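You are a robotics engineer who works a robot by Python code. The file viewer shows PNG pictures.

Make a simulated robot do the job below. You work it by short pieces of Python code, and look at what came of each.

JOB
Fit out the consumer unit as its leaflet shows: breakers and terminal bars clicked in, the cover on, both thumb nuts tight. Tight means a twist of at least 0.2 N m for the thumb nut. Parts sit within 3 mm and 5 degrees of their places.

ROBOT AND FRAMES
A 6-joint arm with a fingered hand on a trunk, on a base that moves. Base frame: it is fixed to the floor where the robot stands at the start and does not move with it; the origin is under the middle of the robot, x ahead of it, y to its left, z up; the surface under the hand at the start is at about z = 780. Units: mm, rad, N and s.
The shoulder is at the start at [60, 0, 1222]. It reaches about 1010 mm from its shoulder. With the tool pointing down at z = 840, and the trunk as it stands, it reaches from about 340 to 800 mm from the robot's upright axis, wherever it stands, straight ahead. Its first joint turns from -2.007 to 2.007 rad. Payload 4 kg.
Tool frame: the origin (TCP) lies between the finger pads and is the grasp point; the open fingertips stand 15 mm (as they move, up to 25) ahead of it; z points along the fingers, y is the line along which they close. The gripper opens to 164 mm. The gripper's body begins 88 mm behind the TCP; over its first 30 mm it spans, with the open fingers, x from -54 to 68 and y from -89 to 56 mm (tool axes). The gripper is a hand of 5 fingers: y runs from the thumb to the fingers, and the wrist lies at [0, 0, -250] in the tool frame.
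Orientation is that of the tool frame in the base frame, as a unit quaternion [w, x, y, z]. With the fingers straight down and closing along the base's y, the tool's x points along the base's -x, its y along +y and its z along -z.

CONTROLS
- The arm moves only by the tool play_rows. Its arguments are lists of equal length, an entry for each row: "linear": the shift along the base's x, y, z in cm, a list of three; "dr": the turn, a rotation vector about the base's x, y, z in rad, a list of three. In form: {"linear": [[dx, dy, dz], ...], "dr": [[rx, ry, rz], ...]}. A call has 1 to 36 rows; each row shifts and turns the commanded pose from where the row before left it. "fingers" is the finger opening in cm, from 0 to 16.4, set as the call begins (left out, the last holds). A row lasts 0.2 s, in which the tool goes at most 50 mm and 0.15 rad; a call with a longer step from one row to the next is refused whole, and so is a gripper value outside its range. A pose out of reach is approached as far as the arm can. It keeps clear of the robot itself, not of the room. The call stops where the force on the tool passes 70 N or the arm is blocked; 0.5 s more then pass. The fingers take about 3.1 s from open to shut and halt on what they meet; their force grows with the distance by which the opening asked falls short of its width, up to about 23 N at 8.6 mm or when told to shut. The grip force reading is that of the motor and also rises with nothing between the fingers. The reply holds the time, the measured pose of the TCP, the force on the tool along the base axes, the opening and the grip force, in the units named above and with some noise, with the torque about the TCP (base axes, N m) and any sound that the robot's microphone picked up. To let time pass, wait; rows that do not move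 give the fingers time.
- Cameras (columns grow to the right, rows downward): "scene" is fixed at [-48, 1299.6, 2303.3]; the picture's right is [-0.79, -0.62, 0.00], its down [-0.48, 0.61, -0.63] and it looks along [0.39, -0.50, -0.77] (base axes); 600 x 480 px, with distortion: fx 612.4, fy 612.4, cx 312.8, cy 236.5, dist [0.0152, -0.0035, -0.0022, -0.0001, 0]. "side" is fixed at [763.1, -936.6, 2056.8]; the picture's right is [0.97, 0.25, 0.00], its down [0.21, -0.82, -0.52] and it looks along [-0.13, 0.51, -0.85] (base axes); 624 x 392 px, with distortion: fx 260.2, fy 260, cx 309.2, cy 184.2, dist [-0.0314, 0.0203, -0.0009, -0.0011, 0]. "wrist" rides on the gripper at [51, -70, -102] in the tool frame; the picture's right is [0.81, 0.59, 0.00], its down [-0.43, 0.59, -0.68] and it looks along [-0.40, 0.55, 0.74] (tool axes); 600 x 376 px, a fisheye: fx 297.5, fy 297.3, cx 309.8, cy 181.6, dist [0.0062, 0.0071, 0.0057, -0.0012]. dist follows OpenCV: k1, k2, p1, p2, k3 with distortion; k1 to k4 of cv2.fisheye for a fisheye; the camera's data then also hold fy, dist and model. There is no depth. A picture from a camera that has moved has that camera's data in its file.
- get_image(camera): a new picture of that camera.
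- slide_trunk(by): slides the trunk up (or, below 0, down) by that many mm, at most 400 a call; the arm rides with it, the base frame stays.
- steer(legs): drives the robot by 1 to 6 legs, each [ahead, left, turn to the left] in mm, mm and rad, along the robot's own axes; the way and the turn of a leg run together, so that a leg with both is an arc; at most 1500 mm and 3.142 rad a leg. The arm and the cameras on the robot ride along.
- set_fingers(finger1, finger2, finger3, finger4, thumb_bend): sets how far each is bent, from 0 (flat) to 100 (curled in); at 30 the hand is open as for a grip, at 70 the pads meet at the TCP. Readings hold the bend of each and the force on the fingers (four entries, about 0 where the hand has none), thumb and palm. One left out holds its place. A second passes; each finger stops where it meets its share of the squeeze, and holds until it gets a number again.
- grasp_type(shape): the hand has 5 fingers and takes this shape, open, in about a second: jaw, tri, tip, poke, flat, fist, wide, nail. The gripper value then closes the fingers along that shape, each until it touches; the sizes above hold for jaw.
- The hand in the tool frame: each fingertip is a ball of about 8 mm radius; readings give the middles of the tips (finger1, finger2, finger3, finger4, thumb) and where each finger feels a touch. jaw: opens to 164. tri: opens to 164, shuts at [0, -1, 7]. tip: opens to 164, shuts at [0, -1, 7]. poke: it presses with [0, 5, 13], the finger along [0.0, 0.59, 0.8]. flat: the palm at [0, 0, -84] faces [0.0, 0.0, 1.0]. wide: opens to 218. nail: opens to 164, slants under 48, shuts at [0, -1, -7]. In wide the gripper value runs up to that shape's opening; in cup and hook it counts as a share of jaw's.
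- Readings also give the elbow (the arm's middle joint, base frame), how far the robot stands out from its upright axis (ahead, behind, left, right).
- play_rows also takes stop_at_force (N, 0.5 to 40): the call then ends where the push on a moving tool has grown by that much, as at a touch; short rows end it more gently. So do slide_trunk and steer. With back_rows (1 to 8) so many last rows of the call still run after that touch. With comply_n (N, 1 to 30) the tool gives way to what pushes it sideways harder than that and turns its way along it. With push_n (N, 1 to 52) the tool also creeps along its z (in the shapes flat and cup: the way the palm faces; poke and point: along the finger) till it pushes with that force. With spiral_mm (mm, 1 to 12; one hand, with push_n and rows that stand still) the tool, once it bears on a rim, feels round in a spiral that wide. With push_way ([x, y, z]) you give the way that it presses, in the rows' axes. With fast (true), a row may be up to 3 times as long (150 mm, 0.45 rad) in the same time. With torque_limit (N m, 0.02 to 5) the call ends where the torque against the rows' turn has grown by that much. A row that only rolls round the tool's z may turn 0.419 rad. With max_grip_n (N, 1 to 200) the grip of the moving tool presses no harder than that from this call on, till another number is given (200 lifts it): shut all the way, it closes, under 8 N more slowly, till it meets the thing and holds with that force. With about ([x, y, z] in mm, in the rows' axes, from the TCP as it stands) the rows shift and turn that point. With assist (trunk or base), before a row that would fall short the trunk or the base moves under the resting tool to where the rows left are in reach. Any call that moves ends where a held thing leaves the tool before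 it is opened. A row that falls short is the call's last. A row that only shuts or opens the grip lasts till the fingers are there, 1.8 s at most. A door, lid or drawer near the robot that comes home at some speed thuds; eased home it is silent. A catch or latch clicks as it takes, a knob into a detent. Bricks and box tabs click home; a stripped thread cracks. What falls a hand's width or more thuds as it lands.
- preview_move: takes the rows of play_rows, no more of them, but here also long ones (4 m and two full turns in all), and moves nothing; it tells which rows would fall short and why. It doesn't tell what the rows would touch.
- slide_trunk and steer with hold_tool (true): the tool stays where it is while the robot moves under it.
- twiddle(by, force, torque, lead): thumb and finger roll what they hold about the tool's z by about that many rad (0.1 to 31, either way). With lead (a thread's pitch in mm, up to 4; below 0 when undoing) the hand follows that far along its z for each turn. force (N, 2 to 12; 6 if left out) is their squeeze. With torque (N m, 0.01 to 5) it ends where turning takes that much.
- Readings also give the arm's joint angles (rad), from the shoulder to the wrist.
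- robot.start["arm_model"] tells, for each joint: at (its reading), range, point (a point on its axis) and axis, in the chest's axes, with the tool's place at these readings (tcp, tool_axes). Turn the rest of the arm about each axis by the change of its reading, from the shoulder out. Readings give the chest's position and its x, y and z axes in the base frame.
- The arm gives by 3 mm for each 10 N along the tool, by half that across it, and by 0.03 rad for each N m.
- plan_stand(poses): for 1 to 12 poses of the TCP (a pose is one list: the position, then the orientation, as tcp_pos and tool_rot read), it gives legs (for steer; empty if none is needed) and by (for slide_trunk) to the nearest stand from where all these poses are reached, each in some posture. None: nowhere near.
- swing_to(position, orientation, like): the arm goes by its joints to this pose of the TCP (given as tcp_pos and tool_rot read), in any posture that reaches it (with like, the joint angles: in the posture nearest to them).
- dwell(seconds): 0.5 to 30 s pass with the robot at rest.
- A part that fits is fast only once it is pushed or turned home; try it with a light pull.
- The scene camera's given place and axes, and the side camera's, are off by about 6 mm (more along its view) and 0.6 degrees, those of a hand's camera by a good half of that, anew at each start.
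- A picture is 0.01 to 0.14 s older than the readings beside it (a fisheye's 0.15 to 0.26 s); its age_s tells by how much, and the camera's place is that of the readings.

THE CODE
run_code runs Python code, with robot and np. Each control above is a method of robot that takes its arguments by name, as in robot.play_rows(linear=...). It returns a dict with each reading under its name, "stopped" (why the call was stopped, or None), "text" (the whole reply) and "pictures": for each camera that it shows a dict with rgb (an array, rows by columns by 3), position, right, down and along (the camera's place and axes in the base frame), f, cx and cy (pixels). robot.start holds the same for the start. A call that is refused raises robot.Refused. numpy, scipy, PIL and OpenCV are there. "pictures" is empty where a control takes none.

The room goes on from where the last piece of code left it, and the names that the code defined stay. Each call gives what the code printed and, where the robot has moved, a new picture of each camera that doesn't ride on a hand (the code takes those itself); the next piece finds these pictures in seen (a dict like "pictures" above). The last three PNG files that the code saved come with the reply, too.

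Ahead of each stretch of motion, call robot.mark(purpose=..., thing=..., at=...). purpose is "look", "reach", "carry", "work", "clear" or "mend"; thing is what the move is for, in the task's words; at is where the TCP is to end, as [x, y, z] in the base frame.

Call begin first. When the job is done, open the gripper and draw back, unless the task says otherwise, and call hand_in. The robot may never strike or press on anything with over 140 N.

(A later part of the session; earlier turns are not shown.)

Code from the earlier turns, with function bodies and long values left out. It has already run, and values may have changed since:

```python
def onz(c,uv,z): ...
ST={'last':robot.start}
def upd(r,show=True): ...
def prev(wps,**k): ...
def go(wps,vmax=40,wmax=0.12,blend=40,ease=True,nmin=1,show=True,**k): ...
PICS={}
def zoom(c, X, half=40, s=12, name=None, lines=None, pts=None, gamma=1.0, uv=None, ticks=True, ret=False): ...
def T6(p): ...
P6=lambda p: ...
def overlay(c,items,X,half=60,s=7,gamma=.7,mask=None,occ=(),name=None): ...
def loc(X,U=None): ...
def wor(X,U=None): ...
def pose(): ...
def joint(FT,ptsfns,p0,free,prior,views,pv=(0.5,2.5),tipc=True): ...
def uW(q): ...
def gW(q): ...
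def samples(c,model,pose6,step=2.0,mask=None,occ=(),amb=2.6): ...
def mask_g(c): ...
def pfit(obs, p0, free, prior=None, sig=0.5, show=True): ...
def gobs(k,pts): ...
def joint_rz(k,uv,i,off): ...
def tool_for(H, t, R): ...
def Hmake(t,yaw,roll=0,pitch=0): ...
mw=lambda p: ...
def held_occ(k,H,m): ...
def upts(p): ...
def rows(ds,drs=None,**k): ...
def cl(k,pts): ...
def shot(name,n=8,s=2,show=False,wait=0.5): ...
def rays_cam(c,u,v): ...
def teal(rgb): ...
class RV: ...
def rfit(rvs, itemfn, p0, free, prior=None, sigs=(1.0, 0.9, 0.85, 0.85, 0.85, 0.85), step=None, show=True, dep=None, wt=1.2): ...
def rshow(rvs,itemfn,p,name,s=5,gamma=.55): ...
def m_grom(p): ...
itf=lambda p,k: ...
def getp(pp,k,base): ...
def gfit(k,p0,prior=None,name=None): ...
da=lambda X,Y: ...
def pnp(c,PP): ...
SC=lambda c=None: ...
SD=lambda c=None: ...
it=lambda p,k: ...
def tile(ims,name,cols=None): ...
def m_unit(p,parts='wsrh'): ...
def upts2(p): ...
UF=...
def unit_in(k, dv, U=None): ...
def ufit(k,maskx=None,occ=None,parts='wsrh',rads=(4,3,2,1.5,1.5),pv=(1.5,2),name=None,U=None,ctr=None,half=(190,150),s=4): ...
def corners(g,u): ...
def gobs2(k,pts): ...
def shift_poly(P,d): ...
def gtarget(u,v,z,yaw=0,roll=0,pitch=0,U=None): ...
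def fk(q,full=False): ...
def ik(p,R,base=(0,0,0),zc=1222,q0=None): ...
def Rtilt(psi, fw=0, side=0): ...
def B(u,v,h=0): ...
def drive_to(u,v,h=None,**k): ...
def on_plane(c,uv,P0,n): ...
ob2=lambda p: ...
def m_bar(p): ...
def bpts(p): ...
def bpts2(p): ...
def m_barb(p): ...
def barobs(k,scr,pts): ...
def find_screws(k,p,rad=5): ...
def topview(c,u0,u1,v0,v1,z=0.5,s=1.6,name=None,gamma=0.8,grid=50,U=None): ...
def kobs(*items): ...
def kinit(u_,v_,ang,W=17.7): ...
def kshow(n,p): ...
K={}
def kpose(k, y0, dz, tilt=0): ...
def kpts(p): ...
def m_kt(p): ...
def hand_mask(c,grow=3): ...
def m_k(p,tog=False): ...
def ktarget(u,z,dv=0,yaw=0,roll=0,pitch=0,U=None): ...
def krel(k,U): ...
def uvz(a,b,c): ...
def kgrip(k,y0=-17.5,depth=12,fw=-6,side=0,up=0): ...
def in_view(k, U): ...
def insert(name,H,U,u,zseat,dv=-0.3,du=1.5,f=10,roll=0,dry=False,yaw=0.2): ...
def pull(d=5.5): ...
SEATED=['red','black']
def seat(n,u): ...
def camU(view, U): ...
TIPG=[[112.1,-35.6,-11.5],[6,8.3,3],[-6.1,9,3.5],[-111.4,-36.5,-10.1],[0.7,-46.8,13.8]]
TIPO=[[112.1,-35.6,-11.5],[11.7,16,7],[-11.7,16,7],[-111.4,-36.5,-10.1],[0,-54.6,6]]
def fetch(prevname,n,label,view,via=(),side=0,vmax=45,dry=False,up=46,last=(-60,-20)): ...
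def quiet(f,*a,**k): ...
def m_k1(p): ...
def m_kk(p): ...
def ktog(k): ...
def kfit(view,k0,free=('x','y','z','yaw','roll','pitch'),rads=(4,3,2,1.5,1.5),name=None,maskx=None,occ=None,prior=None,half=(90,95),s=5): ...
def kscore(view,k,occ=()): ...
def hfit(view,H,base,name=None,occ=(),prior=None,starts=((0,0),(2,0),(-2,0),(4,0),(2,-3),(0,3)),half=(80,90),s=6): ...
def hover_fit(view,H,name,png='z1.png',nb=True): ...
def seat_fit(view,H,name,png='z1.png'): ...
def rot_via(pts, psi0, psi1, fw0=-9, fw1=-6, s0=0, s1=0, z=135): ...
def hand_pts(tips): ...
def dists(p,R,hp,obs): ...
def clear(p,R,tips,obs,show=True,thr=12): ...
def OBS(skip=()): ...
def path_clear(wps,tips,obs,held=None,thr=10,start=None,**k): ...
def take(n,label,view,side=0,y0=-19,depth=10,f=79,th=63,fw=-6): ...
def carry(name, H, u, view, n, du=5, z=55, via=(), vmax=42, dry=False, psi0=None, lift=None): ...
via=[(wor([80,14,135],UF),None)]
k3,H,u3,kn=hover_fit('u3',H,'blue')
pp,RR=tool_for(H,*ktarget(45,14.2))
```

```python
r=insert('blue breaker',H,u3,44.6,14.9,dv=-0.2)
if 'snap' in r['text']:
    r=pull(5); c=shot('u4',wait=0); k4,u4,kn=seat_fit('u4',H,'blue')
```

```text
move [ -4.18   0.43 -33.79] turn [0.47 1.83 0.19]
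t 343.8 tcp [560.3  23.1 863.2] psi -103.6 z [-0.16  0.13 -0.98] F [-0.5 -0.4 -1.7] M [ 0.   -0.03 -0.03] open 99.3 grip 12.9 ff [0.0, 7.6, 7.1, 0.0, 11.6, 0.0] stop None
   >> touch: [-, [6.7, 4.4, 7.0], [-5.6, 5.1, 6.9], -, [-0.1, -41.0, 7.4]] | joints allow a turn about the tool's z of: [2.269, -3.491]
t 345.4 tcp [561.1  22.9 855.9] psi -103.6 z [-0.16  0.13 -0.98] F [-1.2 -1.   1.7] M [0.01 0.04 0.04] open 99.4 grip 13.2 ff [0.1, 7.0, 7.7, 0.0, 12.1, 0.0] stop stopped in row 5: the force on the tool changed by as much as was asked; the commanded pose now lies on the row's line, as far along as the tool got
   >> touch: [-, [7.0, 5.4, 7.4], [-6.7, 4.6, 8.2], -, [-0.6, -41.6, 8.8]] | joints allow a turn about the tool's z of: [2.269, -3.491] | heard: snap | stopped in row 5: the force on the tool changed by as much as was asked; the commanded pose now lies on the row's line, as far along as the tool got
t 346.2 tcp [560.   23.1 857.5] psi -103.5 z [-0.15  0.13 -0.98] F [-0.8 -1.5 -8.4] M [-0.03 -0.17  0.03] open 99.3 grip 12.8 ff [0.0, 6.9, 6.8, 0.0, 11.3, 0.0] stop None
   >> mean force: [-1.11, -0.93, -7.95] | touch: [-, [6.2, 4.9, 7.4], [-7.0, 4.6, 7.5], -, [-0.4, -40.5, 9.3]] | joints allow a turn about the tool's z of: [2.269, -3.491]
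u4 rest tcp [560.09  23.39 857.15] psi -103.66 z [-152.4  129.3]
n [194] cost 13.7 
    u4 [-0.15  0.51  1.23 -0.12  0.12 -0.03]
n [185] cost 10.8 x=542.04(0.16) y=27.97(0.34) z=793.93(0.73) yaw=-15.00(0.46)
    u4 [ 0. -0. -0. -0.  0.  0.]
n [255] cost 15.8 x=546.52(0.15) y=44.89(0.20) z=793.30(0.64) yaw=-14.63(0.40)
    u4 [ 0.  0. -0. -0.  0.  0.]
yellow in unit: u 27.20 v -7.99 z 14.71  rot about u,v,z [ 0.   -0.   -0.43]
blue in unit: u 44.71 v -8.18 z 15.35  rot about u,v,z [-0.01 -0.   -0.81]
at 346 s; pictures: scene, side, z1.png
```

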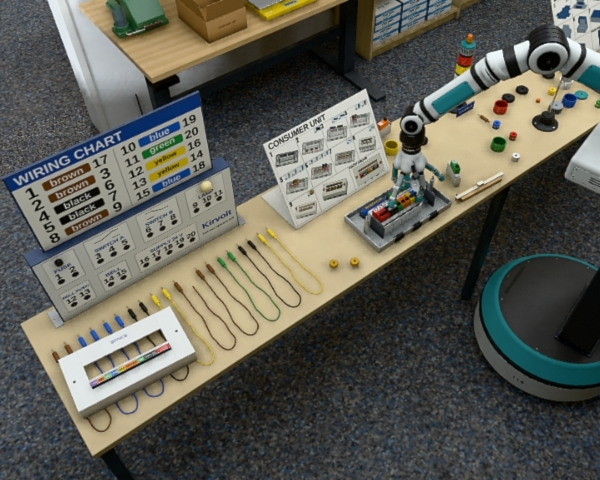

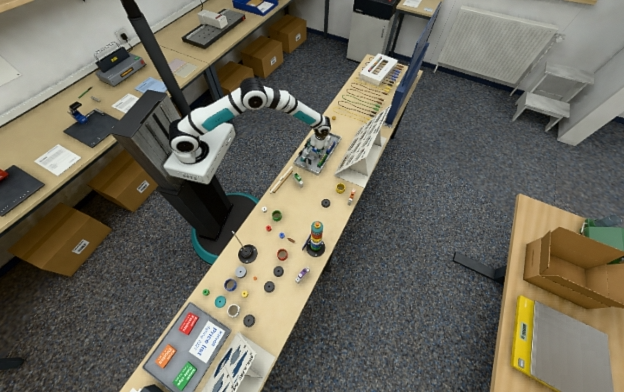

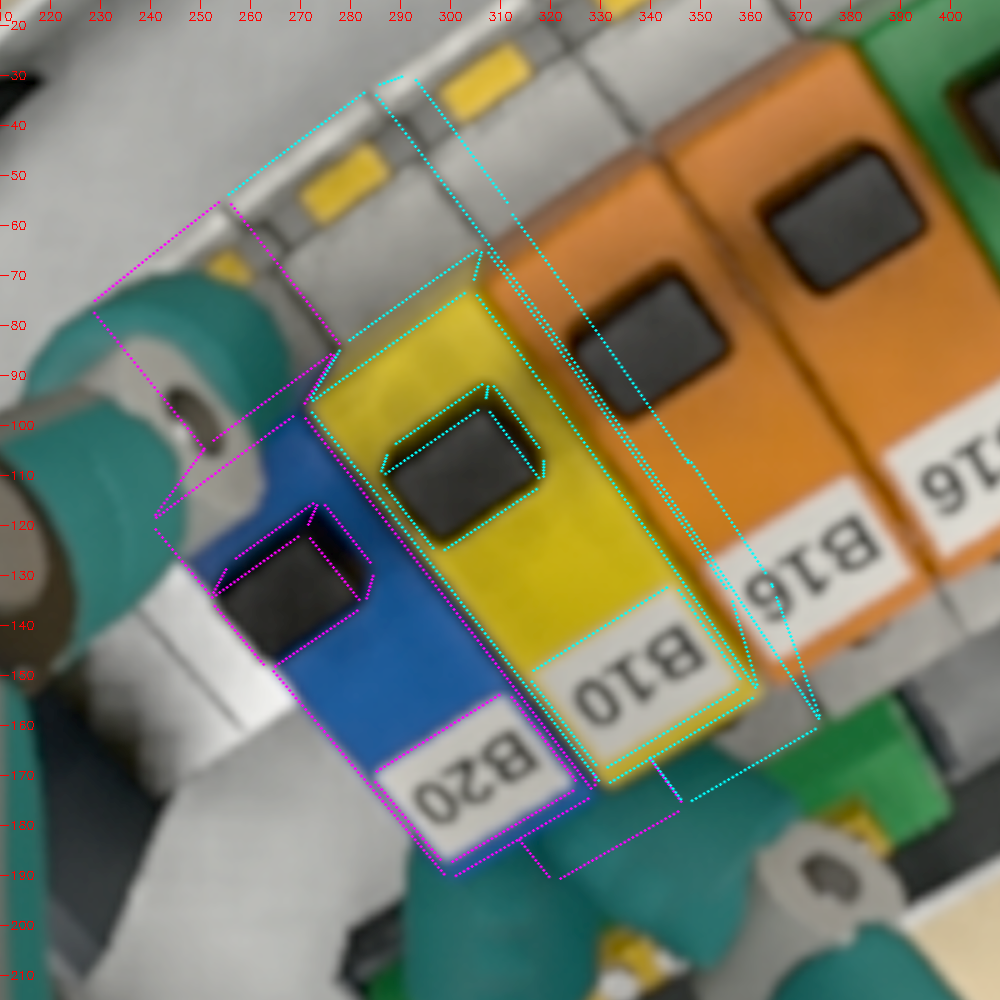

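```python
seat('blue',45); SEATED.append('blue')
ps1=K['greenB']['yaw']-90
via=rot_via([(100,14,0.2)],-104,ps1,-10,-6,5,5)
w=fetch('blue breaker','greenB','green breaker','gb1',via=via,dry=True,last=(-30,-3),side=5,vmax=38)
path_clear(w,TIPO,OBS(['blue']),thr=20,vmax=38,blend=25)
p,R=kgrip(K['greenB'],-19,10,-6,5); a=clear(p,R,TIPO,OBS(['greenB']),thr=30)
if not a or min(x[2] for x in a)>8:
    fetch('blue breaker','greenB','green breaker','gb1',via=via,last=(-30,-3),side=5,vmax=38)
```

```text
9 rows: every row is in reach
fingertips at the last pose, as now bent (base frame): [[558.0, -89.0, 919.0], [528.0, -197.0, 890.0], [520.0, -207.0, 888.0], [420.0, -262.0, 898.0], [480.0, -166.0, 886.0]]
path: [('yellow', 'f2', 3.2, 0), ('yellow', 'f3', 15.3, 0), ('yellow', 'th', 10.5, 0), ('red', 'f1', 16.4, 0), ('black', 'f1', 14.8, 0), ('orange3', 'f2', 11.0, 0), ('unit', 'f4', 14.2, 0)] of 9
clear: [('unit', 'f1', 25.6), ('misc', 'f4', 17.2)]
9 rows: every row is in reach
fingertips at the last pose, as now bent (base frame): [[558.0, -89.0, 919.0], [528.0, -197.0, 890.0], [520.0, -207.0, 888.0], [420.0, -262.0, 898.0], [480.0, -166.0, 886.0]]
t 347.4 tcp [561.2  24.6 861.7] psi -103.6 z [-0.15  0.13 -0.98] F [-0.3 -0.5  0.7] M [0.03 0.05 0.  ] open 99.6 grip 0.1 ff [0.1, 0.0, 0.0, 0.0, 0.0, 0.0] stop None
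   >> mean force: [-0.36, -0.14, -2.06]
[[112.1, -35.6, -11.5], [11.4, 17.4, 7.4], [-12.7, 16.6, 4.8], [-111.4, -36.5, -10.1], [-0.3, -56.2, 7.4]]
t 349.8 tcp [ 515.5 -197.4  889.9] psi -128.3 z [-0.03  0.13 -0.99] F [ 0.5  0.1 -0.1] M [-0.01  0.03 -0.01] open 99.6 grip 0.0 ff [0.0, 0.0, 0.0, 0.0, 0.0, 0.0] stop None
   >> joints allow a turn about the tool's z of: [2.269, -3.665]
t 350.3 tcp [ 515.8 -197.4  890. ] psi -128.3 z [-0.03  0.13 -0.99] F [-0.4  0.3 -0.6] M [ 0.02  0.02 -0.02] open 99.6 grip 0.1 ff [0.0, 0.1, 0.0, 0.1, 0.0, 0.0] stop None
   >> mean force: [-0.03, -0.15, -0.19]
gb1 rest tcp [ 513.95 -196.92  889.11] psi -128.35 z [-28.9 131.4]
[1.0, 64.0, 64.0, 5.0, 47.0] [[112.1, -35.6, -11.5], [11.4, 17.4, 7.4], [-12.7, 16.6, 4.8], [-111.4, -36.5, -10.1], [-0.3, -56.2, 7.4]]
n [258] cost 13.0 x=499.67(0.12) y=-181.34(0.22) z=779.95(0.57) yaw=-38.93(0.43)
    gb1 [ 0. -0.  0. -0. -0. -0.]
greenB u 258.5 v 2.4 ang 65.3
at 350 s; pictures: scene, side, gb1.png, z1.png
```

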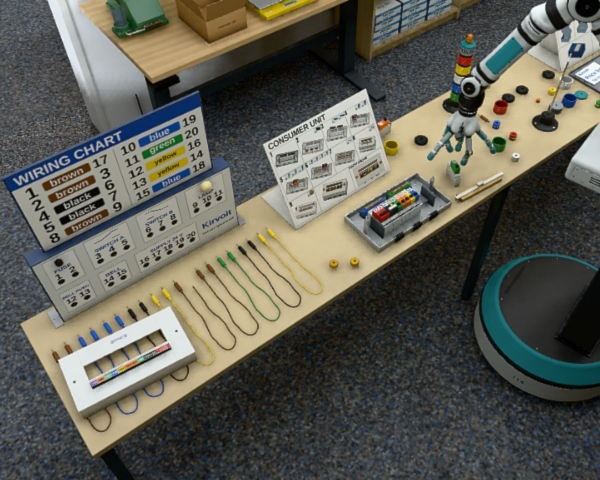

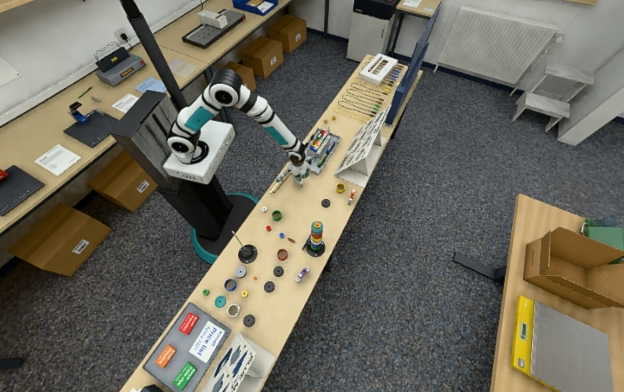

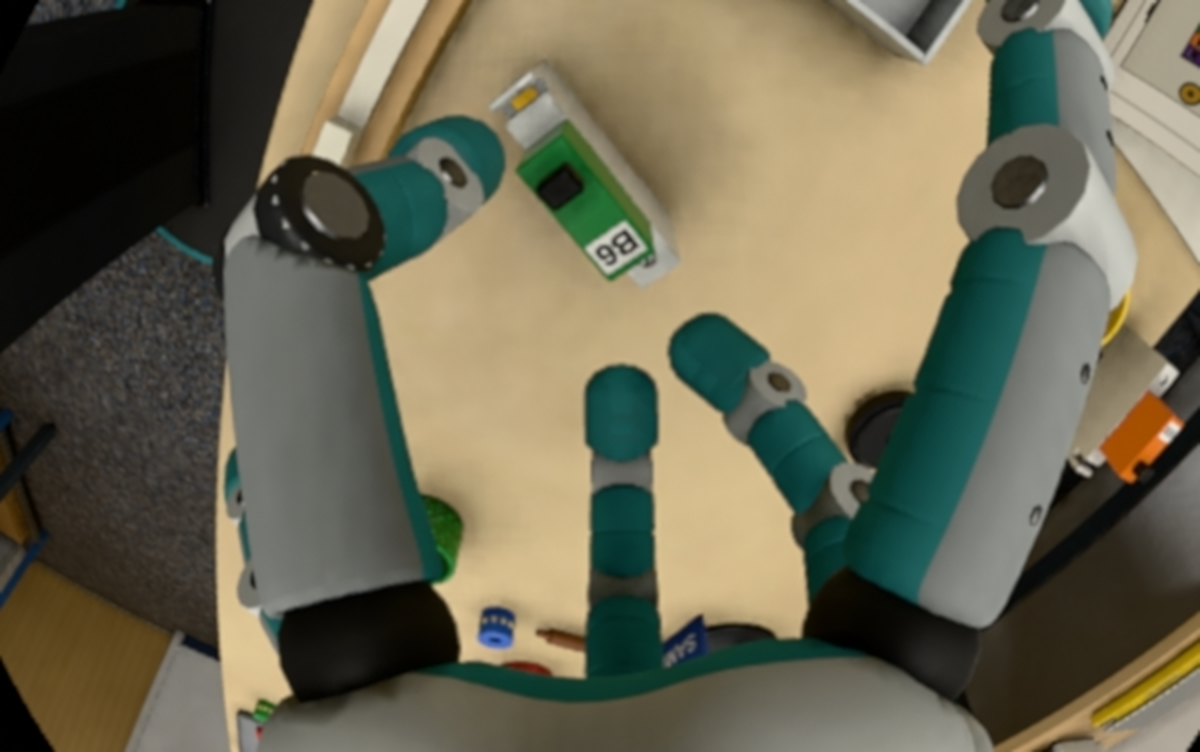

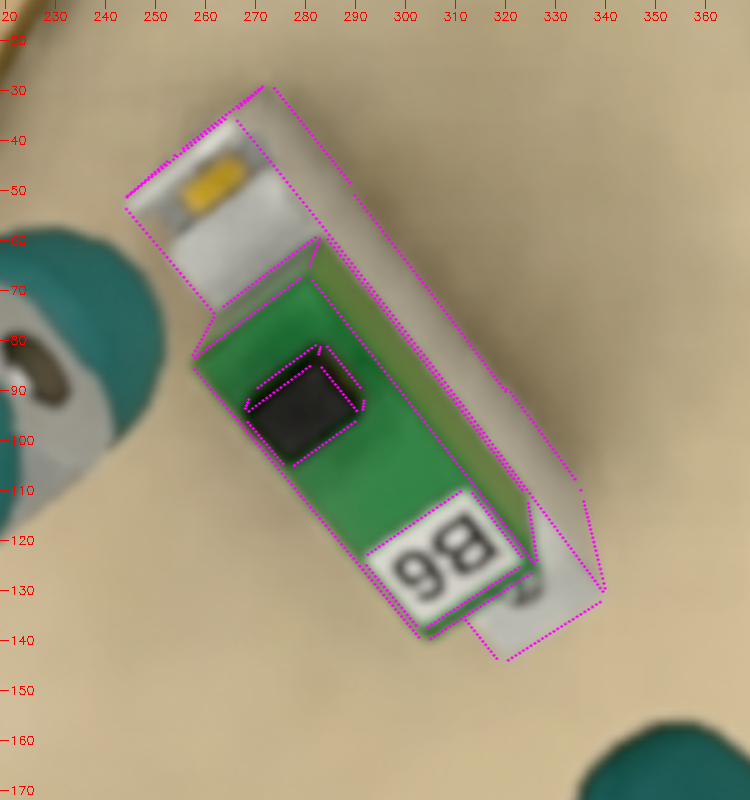

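```python
H=take('greenB','green breaker','gb2',side=5)
ff=ST['last']['finger forces']
if H is not None and min(ff[1],ff[2])>3 and ff[4]>6:
    carry('green breaker',H,63,'gb3','greenB',vmax=36,lift=172)
    k3,H,u3,kn=hover_fit('gb3',H,'greenB',png='z2.png')
    pp,RR=tool_for(H,*ktarget(63,14.2)); clear(pp,RR,TIPG,OBS(['greenB']),thr=12)
```

```text
clear: []
t 351.7 tcp [ 517.4 -194.7  845.1] psi -128.7 z [-0.02  0.13 -0.99] F [0.6 0.5 0.7] M [0.02 0.   0.03] open 99.6 grip 0.0 ff [0.0, 0.0, 0.0, 0.0, 0.0, 0.1] stop None
   >> joints allow a turn about the tool's z of: [2.269, -3.491]
t 352.6 tcp [ 516.3 -194.3  845.8] psi -128.6 z [-0.03  0.14 -0.99] F [-0.9  1.   3.5] M [ 0.19  0.22 -0.02] open 99.5 grip 12.1 ff [0.0, 6.7, 6.1, 0.1, 11.5, 0.0] stop None
   >> mean force: [-0.57, 0.4, 0.97] | touch: [-, [7.4, 4.6, 6.3], [-4.7, 5.4, 4.3], -, [-0.2, -40.3, 10.7]]
[1.0, 69.0, 69.0, 5.0, 58.0] [[112.1, -35.6, -11.5], [7.4, 10.7, 3.4], [-7.5, 9.3, 4.0], [-111.4, -36.5, -10.1], [-0.1, -45.3, 11.1]]
gb2 rest tcp [ 515.86 -195.29  845.49] psi -128.86 z [-30. 137.]
scores [124.8, 123.5, 87.0, 86.4, 67.4, 65.9]
n [286] cost 12.2 x=504.44(0.30) y=-185.03(0.30) z=781.99(0.68) yaw=-37.82(0.33) roll=-0.50(0.25) pitch=-1.81(0.34)
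in hand t [-4.87 -8.26 64.62] rot(deg) [91.76 -5.71 -7.99]
11 rows: every row is in reach
fingertips at the last pose, as now bent (base frame): [[550.0, 115.0, 922.0], [564.0, 5.0, 891.0], [560.0, -8.0, 889.0], [490.0, -98.0, 899.0], [509.0, 14.0, 890.0]]
path: [('blue', 'held', 5.2, 10)] of 11
t 355.2 tcp [552.7  -0.  894.4] psi -105.3 z [-0.11  0.13 -0.99] F [-0.5  0.6 -0.5] M [-0.01 -0.02  0.  ] open 99.5 grip 13.1 ff [0.0, 7.2, 7.0, 0.1, 11.8, 0.0] stop None
   >> touch: [-, [6.2, 6.0, 6.8], [-4.6, 5.8, 4.2], -, [0.2, -40.8, 9.4]] | joints allow a turn about the tool's z of: [2.269, -3.665]
t 355.7 tcp [553.1  -0.1 894.4] psi -105.4 z [-0.11  0.13 -0.99] F [ 0.3 -0.1 -1.2] M [-0.01 -0.03 -0.01] open 99.5 grip 13.2 ff [0.0, 7.3, 7.0, 0.1, 11.9, 0.0] stop None
   >> mean force: [0.15, -0.2, -1.29] | touch: [-, [6.1, 5.2, 7.1], [-4.9, 6.3, 3.4], -, [0.3, -40.7, 9.1]]
gb3 rest tcp [552.8    0.22 894.74] psi -105.27 z [-110.3  126.9]
[1.0, 69.0, 70.0, 5.0, 58.0] [[112.1, -35.6, -11.5], [7.4, 10.7, 3.4], [-6.7, 10.0, 2.6], [-111.4, -36.5, -10.1], [-0.1, -45.3, 11.1]]
scores [102.9, 101.6, 101.5, 101.3, 86.1, 77.9]
n [249] cost 13.0 x=538.89(0.59) y=3.42(0.32) z=831.53(0.79) yaw=-13.42(0.39) roll=-2.35(0.27) pitch=-2.92(0.50)
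in hand t [-6.61 -5.25 64.25] rot(deg) [ 92.91  -8.07 -10.77]
n [205] cost 7.5 
    gb3 [ 0.48  0.81  1.38  0.06 -0.05 -0.6 ]
n [207] cost 12.2 x=541.71(0.20) y=27.51(0.22) z=793.99(0.87) yaw=-14.62(0.42)
    gb3 [-0. -0. -0. -0.  0.  0.]
blue in unit: u 44.75 v -7.78 z 15.57  rot about u,v,z [-0.    0.   -0.45]
greenB in unit: u 68.81 v -4.63 z 53.11  rot about u,v,z [ 2.95 -2.32  0.69]
clear: [('blue', 'f2', -1.0), ('blue', 'f3', 10.2), ('blue', 'th', 3.8), ('black', 'f1', 11.6)]
at 356 s; pictures: scene, side, z1.png, z2.png
```

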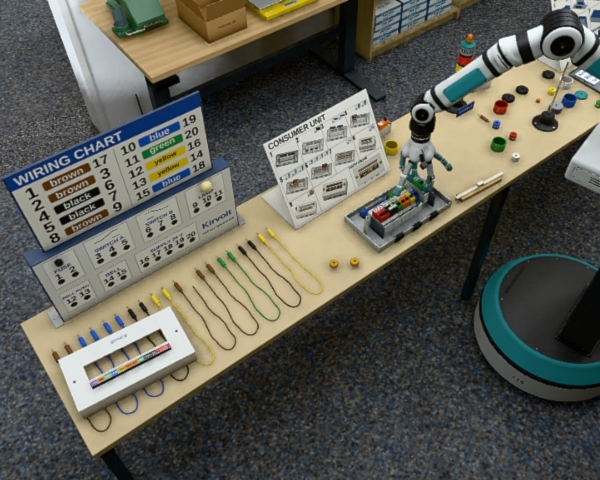

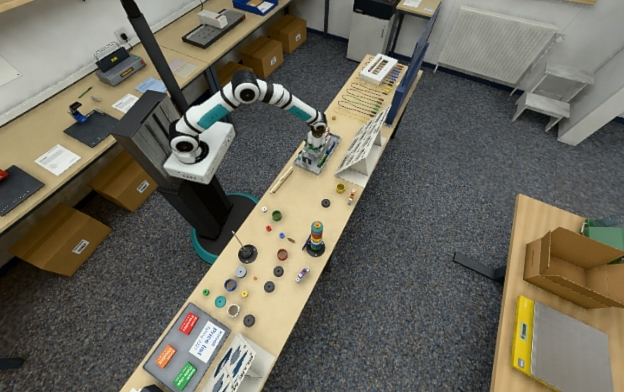

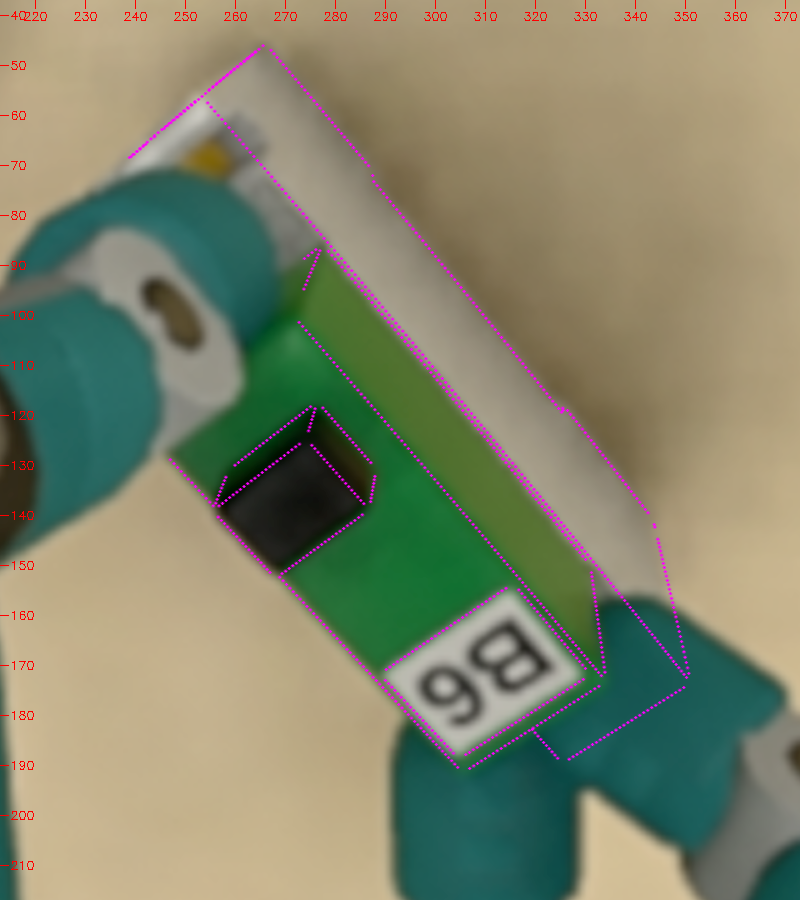

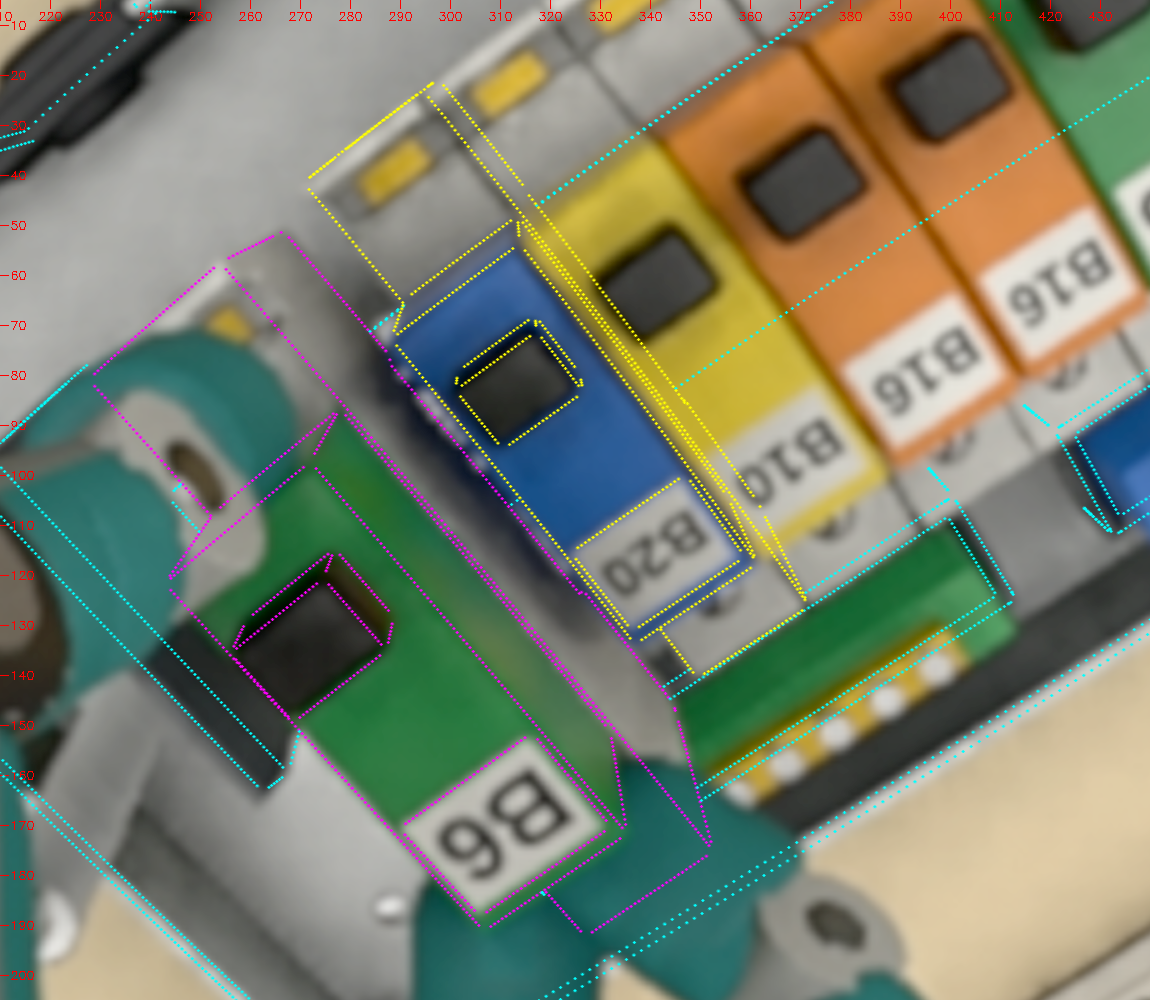

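```python
r=insert('green breaker',H,u3,62.9,15.4,dv=-0.3)
if 'snap' in r['text']:
    r=pull(5); c=shot('gb4',wait=0); k4,u4,kn=seat_fit('gb4',H,'greenB')
```

```text
move [ -3.21   0.13 -32.57] turn [ 2.98  2.28 -0.49]
t 357.1 tcp [554.7   4.  862.1] psi -105.4 z [-0.15  0.18 -0.97] F [-0.3 -0.1 -1.2] M [-0.05  0.   -0.03] open 99.5 grip 13.6 ff [0.0, 7.2, 7.5, 0.0, 11.7, 0.0] stop None
   >> touch: [-, [7.0, 6.4, 5.9], [-5.2, 6.3, 3.2], -, [0.4, -40.7, 8.9]] | joints allow a turn about the tool's z of: [2.443, -3.491]
t 358.8 tcp [555.9   4.  855.8] psi -105.3 z [-0.15  0.18 -0.97] F [ 0.4  0.2 -0.3] M [ 0.01  0.03 -0.05] open 99.6 grip 14.1 ff [0.0, 8.1, 8.4, 0.0, 12.0, 0.0] stop stopped in row 6: the force on the tool changed by as much as was asked; the commanded pose now lies on the row's line, as far along as the tool got
   >> touch: [-, [6.5, 6.9, 6.7], [-4.1, 4.7, 4.0], -, [0.4, -41.6, 9.0]] | joints allow a turn about the tool's z of: [2.443, -3.491] | heard: snap | stopped in row 6: the force on the tool changed by as much as was asked; the commanded pose now lies on the row's line, as far along as the tool got
t 359.7 tcp [554.6   2.7 855.4] psi -105.4 z [-0.14  0.18 -0.97] F [-1.3 -1.  -9.5] M [-0.08 -0.14  0.03] open 99.5 grip 13.2 ff [0.0, 7.1, 8.1, 0.0, 11.6, 0.0] stop None
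   >> mean force: [0.17, 0.06, -7.89] | touch: [-, [6.4, 6.0, 7.2], [-5.0, 5.3, 3.6], -, [0.2, -40.0, 9.3]] | joints allow a turn about the tool's z of: [2.443, -3.491]
gb4 rest tcp [554.76   3.93 856.59] psi -105.33 z [-142.1  178.1]
n [194] cost 14.2 
    gb4 [-0.69  0.39  1.9   0.02  0.15 -0.64]
n [193] cost 8.1 x=538.82(0.18) y=10.21(0.28) z=792.49(0.67) yaw=-13.54(0.48)
    gb4 [-0.  0.  0. -0.  0.  0.]
n [278] cost 16.1 x=542.80(0.14) y=28.11(0.16) z=794.14(0.59) yaw=-13.69(0.40)
    gb4 [-0. -0. -0. -0.  0.  0.]
blue in unit: u 44.63 v -7.94 z 16.24  rot about u,v,z [ 0.   -0.    0.48]
greenB in unit: u 62.96 v -7.42 z 14.59  rot about u,v,z [0.01 0.01 0.62]
at 360 s; pictures: scene, side, z1.png
```

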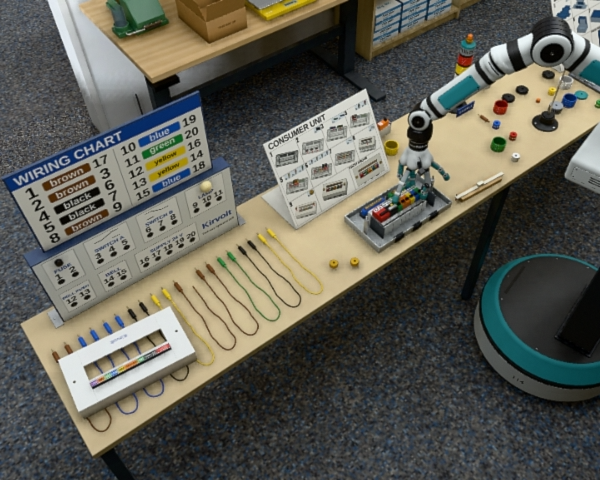

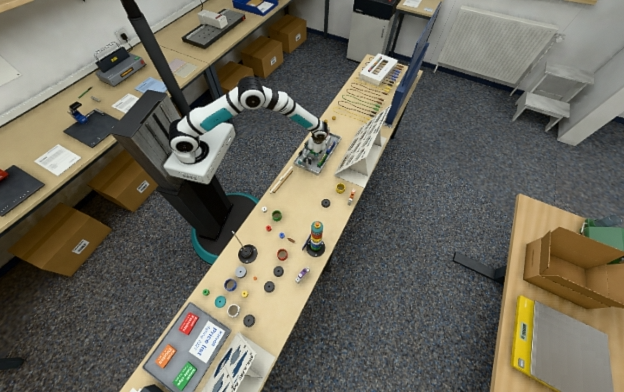

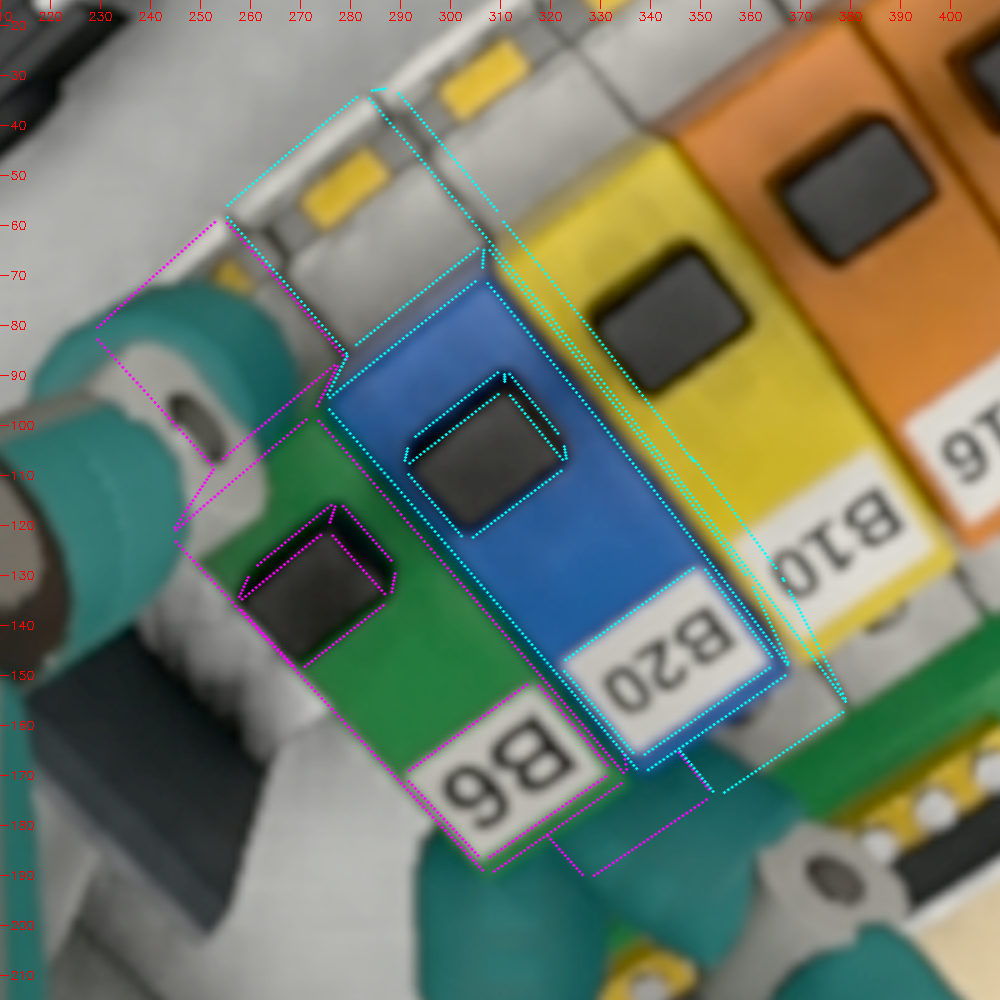

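```python
seat('greenB',63); SEATED.append('greenB')
print(robot.start['arm_model'])
```

```text
{'at': [0.99327, 0.26634, 0.0, 1.92021, -0.00017, 0.95504, -2.56406], 'range': [[-1.95477, 1.95477], [-0.31416, 2.70526], [0.0, 0.0], [0.03491, 2.56563], [-2.86234, 2.86234], [-1.41372, 1.41372], [-3.00197, 3.00197]], 'point': [[59.4, 0.6, -99.6], [59.3, 0.6, 0.4], [74.5, -22.7, 102.5], [130.4, -108.5, 330.5], [200.3, -215.8, 287.7], [322.9, -403.9, 129.1], [322.9, -403.9, 59.1]], 'axis': [[0.0005, -0.0005, -1.0], [0.8378, 0.5459, 0.0002], [0.0, 0.0, 0.0], [0.8378, 0.5459, 0.0002], [0.446, -0.6842, -0.577], [0.8378, 0.546, 0.0001], [0.0005, -0.0006, -1.0]], 'slides': [False, False, False, False, False, False, False], 'tcp': [323.0, -404.1, -120.9], 'tool_axes': [[-1.0, 0.0, -0.0005], [0.0, 1.0, -0.0006], [0.0005, -0.0006, -1.0]]}
at 360 s; pictures: none, as the robot has not moved
```

```python
k=K['purple']; X=[k['x'],k['y'],820]
ims=[overlay(v_,[(m_kk(k),P6(k))],X,(32,32),10,.7) for v_ in('r1b','k2','y1')]+[zoom(PICS[v_],X,(32,32),10,gamma=.7) for v_ in('r1b','k2','y1')]
tile(ims,'z1.png',3)
```

```text
at 360 s; pictures: z1.png
```

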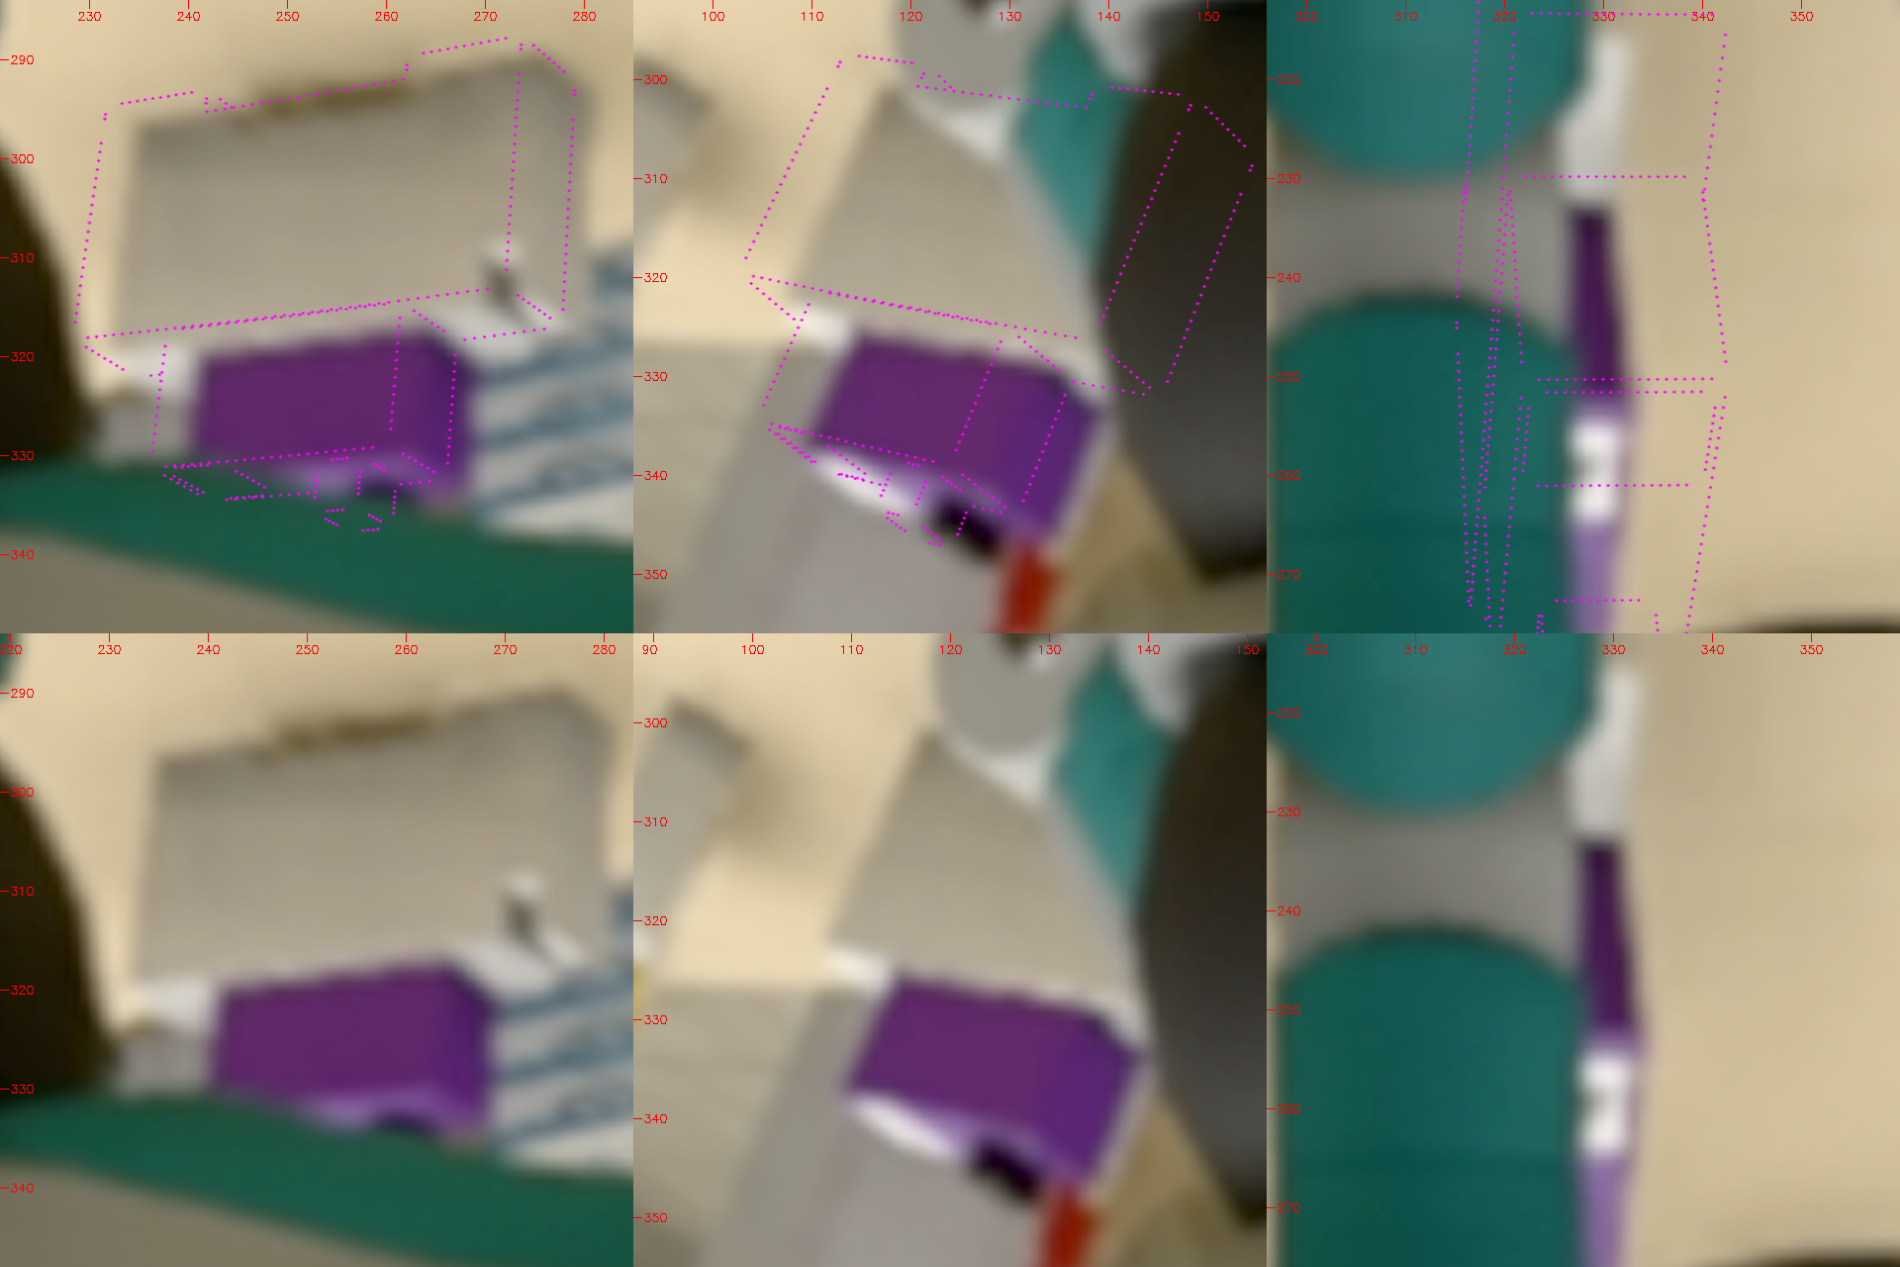

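```python
K['purple']=pfit(kobs(('r1b',dict(bbm=(234.6,296.5),bsm=(232,319),bnm=(241.2,319.5),fnm=(264,317),fnp=(269.2,321.5),fbm=(275.3,289.3))),('k2',dict(bsm=(107,323),bnm=(114.3,325),btm=(109.3,337),fnm=(134.5,329),fnp=(139.7,333.5))),('y1',dict(bsp=(333,215.5),bnp=(330.7,232.8),btp=(333.2,253)))),K['purple'],['x','y','yaw']); kshow('purple',K['purple'])
T_={'or':kgrip(K['orange1'],-19,10,-3,5),'pu':kgrip(K['purple'],-19,10,-6,5)}
for uv in[(542,-448),(450,-448),(400,-448),(360,-448),(330,-440),(300,-425),(330,-425)]:
    s=''
    for n,(p,R) in T_.items():
        q0=np.array(ST['last']['joint angles']); q0[6]=-1.3 if n=='or' else 1.8; q0[0]=-.2 if n=='or' else .5
        q,e=ik(p,R,B(*uv),q0=q0); s+=' %s q4 %.2f q6 %.2f q7 %.2f e %.1f'%(n,q[3],q[5],q[6],e)
    print(uv,s,'leg dist %.0f'%np.hypot(uv[0]-432,uv[1]+104))
```

```text
pfit x=663.09(0.23) y=-673.01(0.33) yaw=-132.19(0.58) res [-2.0, -4.7, -2.9, -3.2, -1.1, -3.7, 2.9, -1.8, 0.9, -2.4, 4.7, 0.1, -4.6, -5.7, -2.6, -4.6, -3.6, -3.3, 0.3, -1.7, -0.4, -1.4, -1.0, 1.7, -4.6, 0.2, -5.4, 0.5]
purple u 695.0 v 281.4 ang 332.0
(542, -448)  or q4 0.21 q6 1.27 q7 -1.21 e 35.6 pu q4 1.17 q6 0.73 q7 1.67 e 0.0 leg dist 361
(450, -448)  or q4 0.21 q6 1.35 q7 -1.32 e 13.6 pu q4 0.97 q6 0.84 q7 1.55 e 0.0 leg dist 344
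(400, -448)  or q4 0.21 q6 1.38 q7 -1.38 e 4.1 pu q4 0.79 q6 0.94 q7 1.50 e 0.0 leg dist 345
(360, -448)  or q4 0.39 q6 1.31 q7 -1.42 e 0.0 pu q4 0.58 q6 1.05 q7 1.46 e 0.0 leg dist 351
(330, -440)  or q4 0.63 q6 1.19 q7 -1.46 e 0.0 pu q4 0.41 q6 1.13 q7 1.43 e 0.0 leg dist 351
(300, -425)  or q4 0.83 q6 1.10 q7 -1.49 e 0.0 pu q4 0.21 q6 1.23 q7 1.40 e 0.5 leg dist 347
(330, -425)  or q4 0.79 q6 1.12 q7 -1.45 e 0.0 pu q4 0.62 q6 1.03 q7 1.41 e 0.0 leg dist 337
at 360 s; pictures: none, as the robot has not moved
```

```python
c=SC(seen['scene']); x,y,_=ST['last']['robot x, y, heading']
circ=lambda cx,cy,r,z:[((cx+r*np.cos(a),cy+r*np.sin(a),z),(cx+r*np.cos(a+.1),cy+r*np.sin(a+.1),z),(255,0,255)) for a in np.arange(0,6.3,.1)]
L=circ(x-8,y,310,150)+circ(x-8,y,310,0)+[(wor([432,-104,-780],UF),wor([432,-104,-100],UF),(0,255,255))]
zoom(c,None,(70,95),6,'z1.png',uv=(505,280),lines=L,gamma=.55)
for uv in[(461,295),(469,299),(473,293)]: print(loc(onz(c,uv,0),UF))
print(ST['last']['stands out'])
```

```text
z1.png origin (435, 185) scale 6
[ 422.97  -76.66 -779.81]
[ 435.28 -113.6  -779.81]
[ 473.34 -102.4  -779.81]
[652.0, 320.0, 472.0, 308.0]
at 360 s; pictures: z1.png
```

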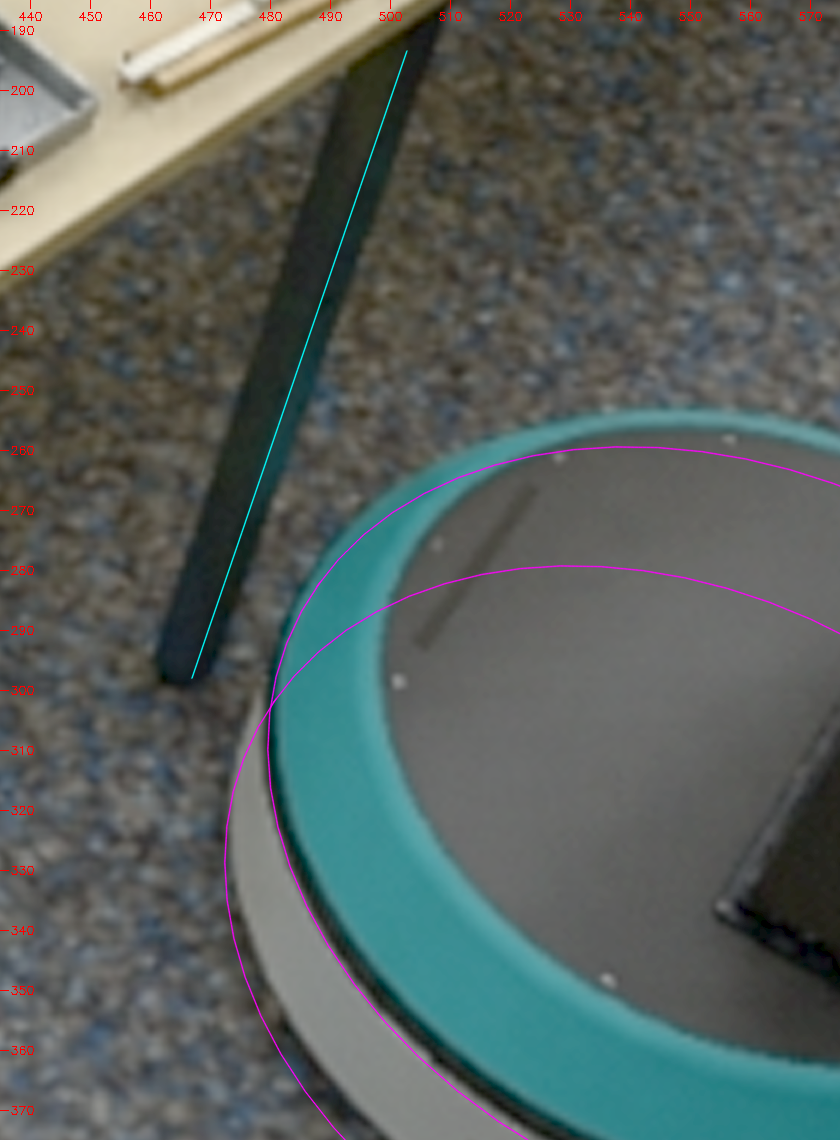

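```python
p0,R_=pose(); l0=loc(p0,UF); ps1=K['orange1']['yaw']-90; print(ps1)
w=[(wor([l0[0],l0[1],128],UF),None)]+rot_via([(110,25,0.12),(190,110,0.6),(225,200,1.0)],-105,ps1,-10,-3,8,5,z=135)
r=prev(w,vmax=42,blend=25,wmax=.135); path_clear(w,TIPO,OBS(['greenB']),thr=40,vmax=42,blend=25,wmax=.135)
```

```text
-8.675139310898857
16 rows: every row is in reach
fingertips at the last pose, as now bent (base frame): [[584.0, -216.0, 941.0], [693.0, -186.0, 914.0], [707.0, -189.0, 913.0], [803.0, -250.0, 919.0], [691.0, -243.0, 908.0]]
path: [('yellow', 'f2', 12.9, 0), ('yellow', 'f3', 34.0, 0), ('yellow', 'th', 24.3, 0), ('blue', 'f2', 3.3, 0), ('blue', 'f3', 17.0, 0), ('blue', 'th', 11.1, 0), ('red', 'f1', 32.4, 0), ('black', 'f1', 19.8, 0), ('greenA', 'f1', 21.9, 0), ('orange2', 'f1', 32.2, 0), ('orange3', 'f2', 29.1, 0), ('unit', 'f2', 36.9, 0), ('unit', 'f3', 31.4, 0), ('unit', 'f4', 23.8, 0)] of 16
at 360 s; pictures: scene, side
```

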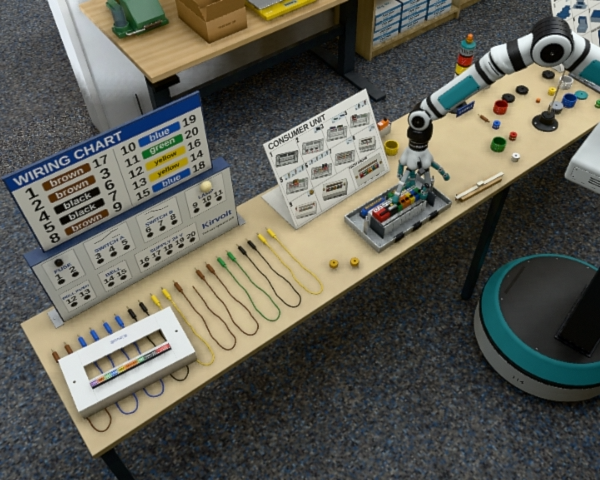

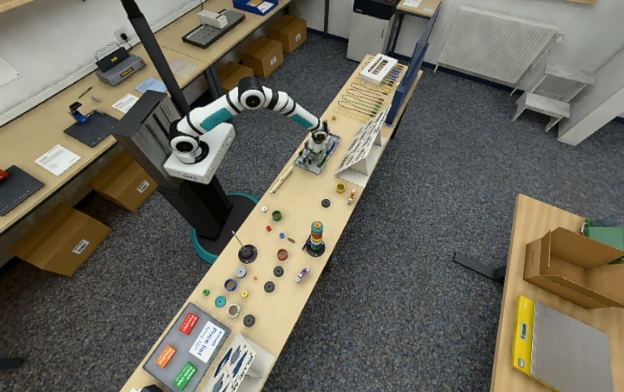

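```python
robot.mark(purpose='clear',thing='green breaker',at=(p0+[0,0,50]).round().tolist())
r=upd(robot.set_fingers(finger2=64,finger3=64,thumb_bend=47))
robot.mark(purpose='reach',thing='orange breaker',at=kgrip(K['orange1'],-19,10,-3,5)[0].round().tolist())
r=go(w,vmax=42,blend=25,wmax=.135)
r=drive_to(345,-440,hold_tool=True)
c=shot('q0',show=True); print(loc(pose()[0],UF))
```

```text
t 361.0 tcp [555.2   3.9 858.2] psi -105.4 z [-0.15  0.18 -0.97] F [-0.6  0.3 -0.6] M [-0.01 -0.01  0.  ] open 99.6 grip 0.0 ff [0.1, 0.0, 0.0, 0.1, 0.0, 0.1] stop None
   >> mean force: [-0.02, -0.18, -1.91]
t 364.5 tcp [ 699.7 -197.8  916.2] psi -8.6 z [-0.1  -0.04 -0.99] F [0.5 0.2 0.8] M [-0.02 -0.03  0.01] open 99.5 grip 0.0 ff [0.1, 0.0, 0.0, 0.0, 0.0, 0.0] stop None
   >> joints allow a turn about the tool's z of: [4.189, -1.745]
leg [ 55.4 189.4   0. ]
t 369.1 tcp [ 699.8 -202.8  915.5] psi -8.9 z [-0.1  -0.04 -0.99] F [ 0.4 -0.2  0.2] M [ 0.01  0.01 -0.01] open 99.5 grip 0.0 ff [0.0, 0.0, 0.0, 0.0, 0.0, 0.0] stop None
[49.7, -158.7, -0.01] [ 346.91 -439.39 -779.81]
t 369.6 tcp [ 699.9 -202.4  915.4] psi -8.8 z [-0.1  -0.04 -0.99] F [-0.6 -0.4  0.1] M [ 0.04 -0.01  0.02] open 99.5 grip 0.1 ff [0.0, 0.0, 0.0, 0.0, 0.0, 0.0] stop None
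   >> mean force: [-0.1, -0.27, 0.24]
q0 rest tcp [ 699.38 -203.67  917.33] psi -8.90 z [-98.8 -38.9]
[231.13 201.47 137.53]
at 370 s; pictures: scene, side, q0.png
```

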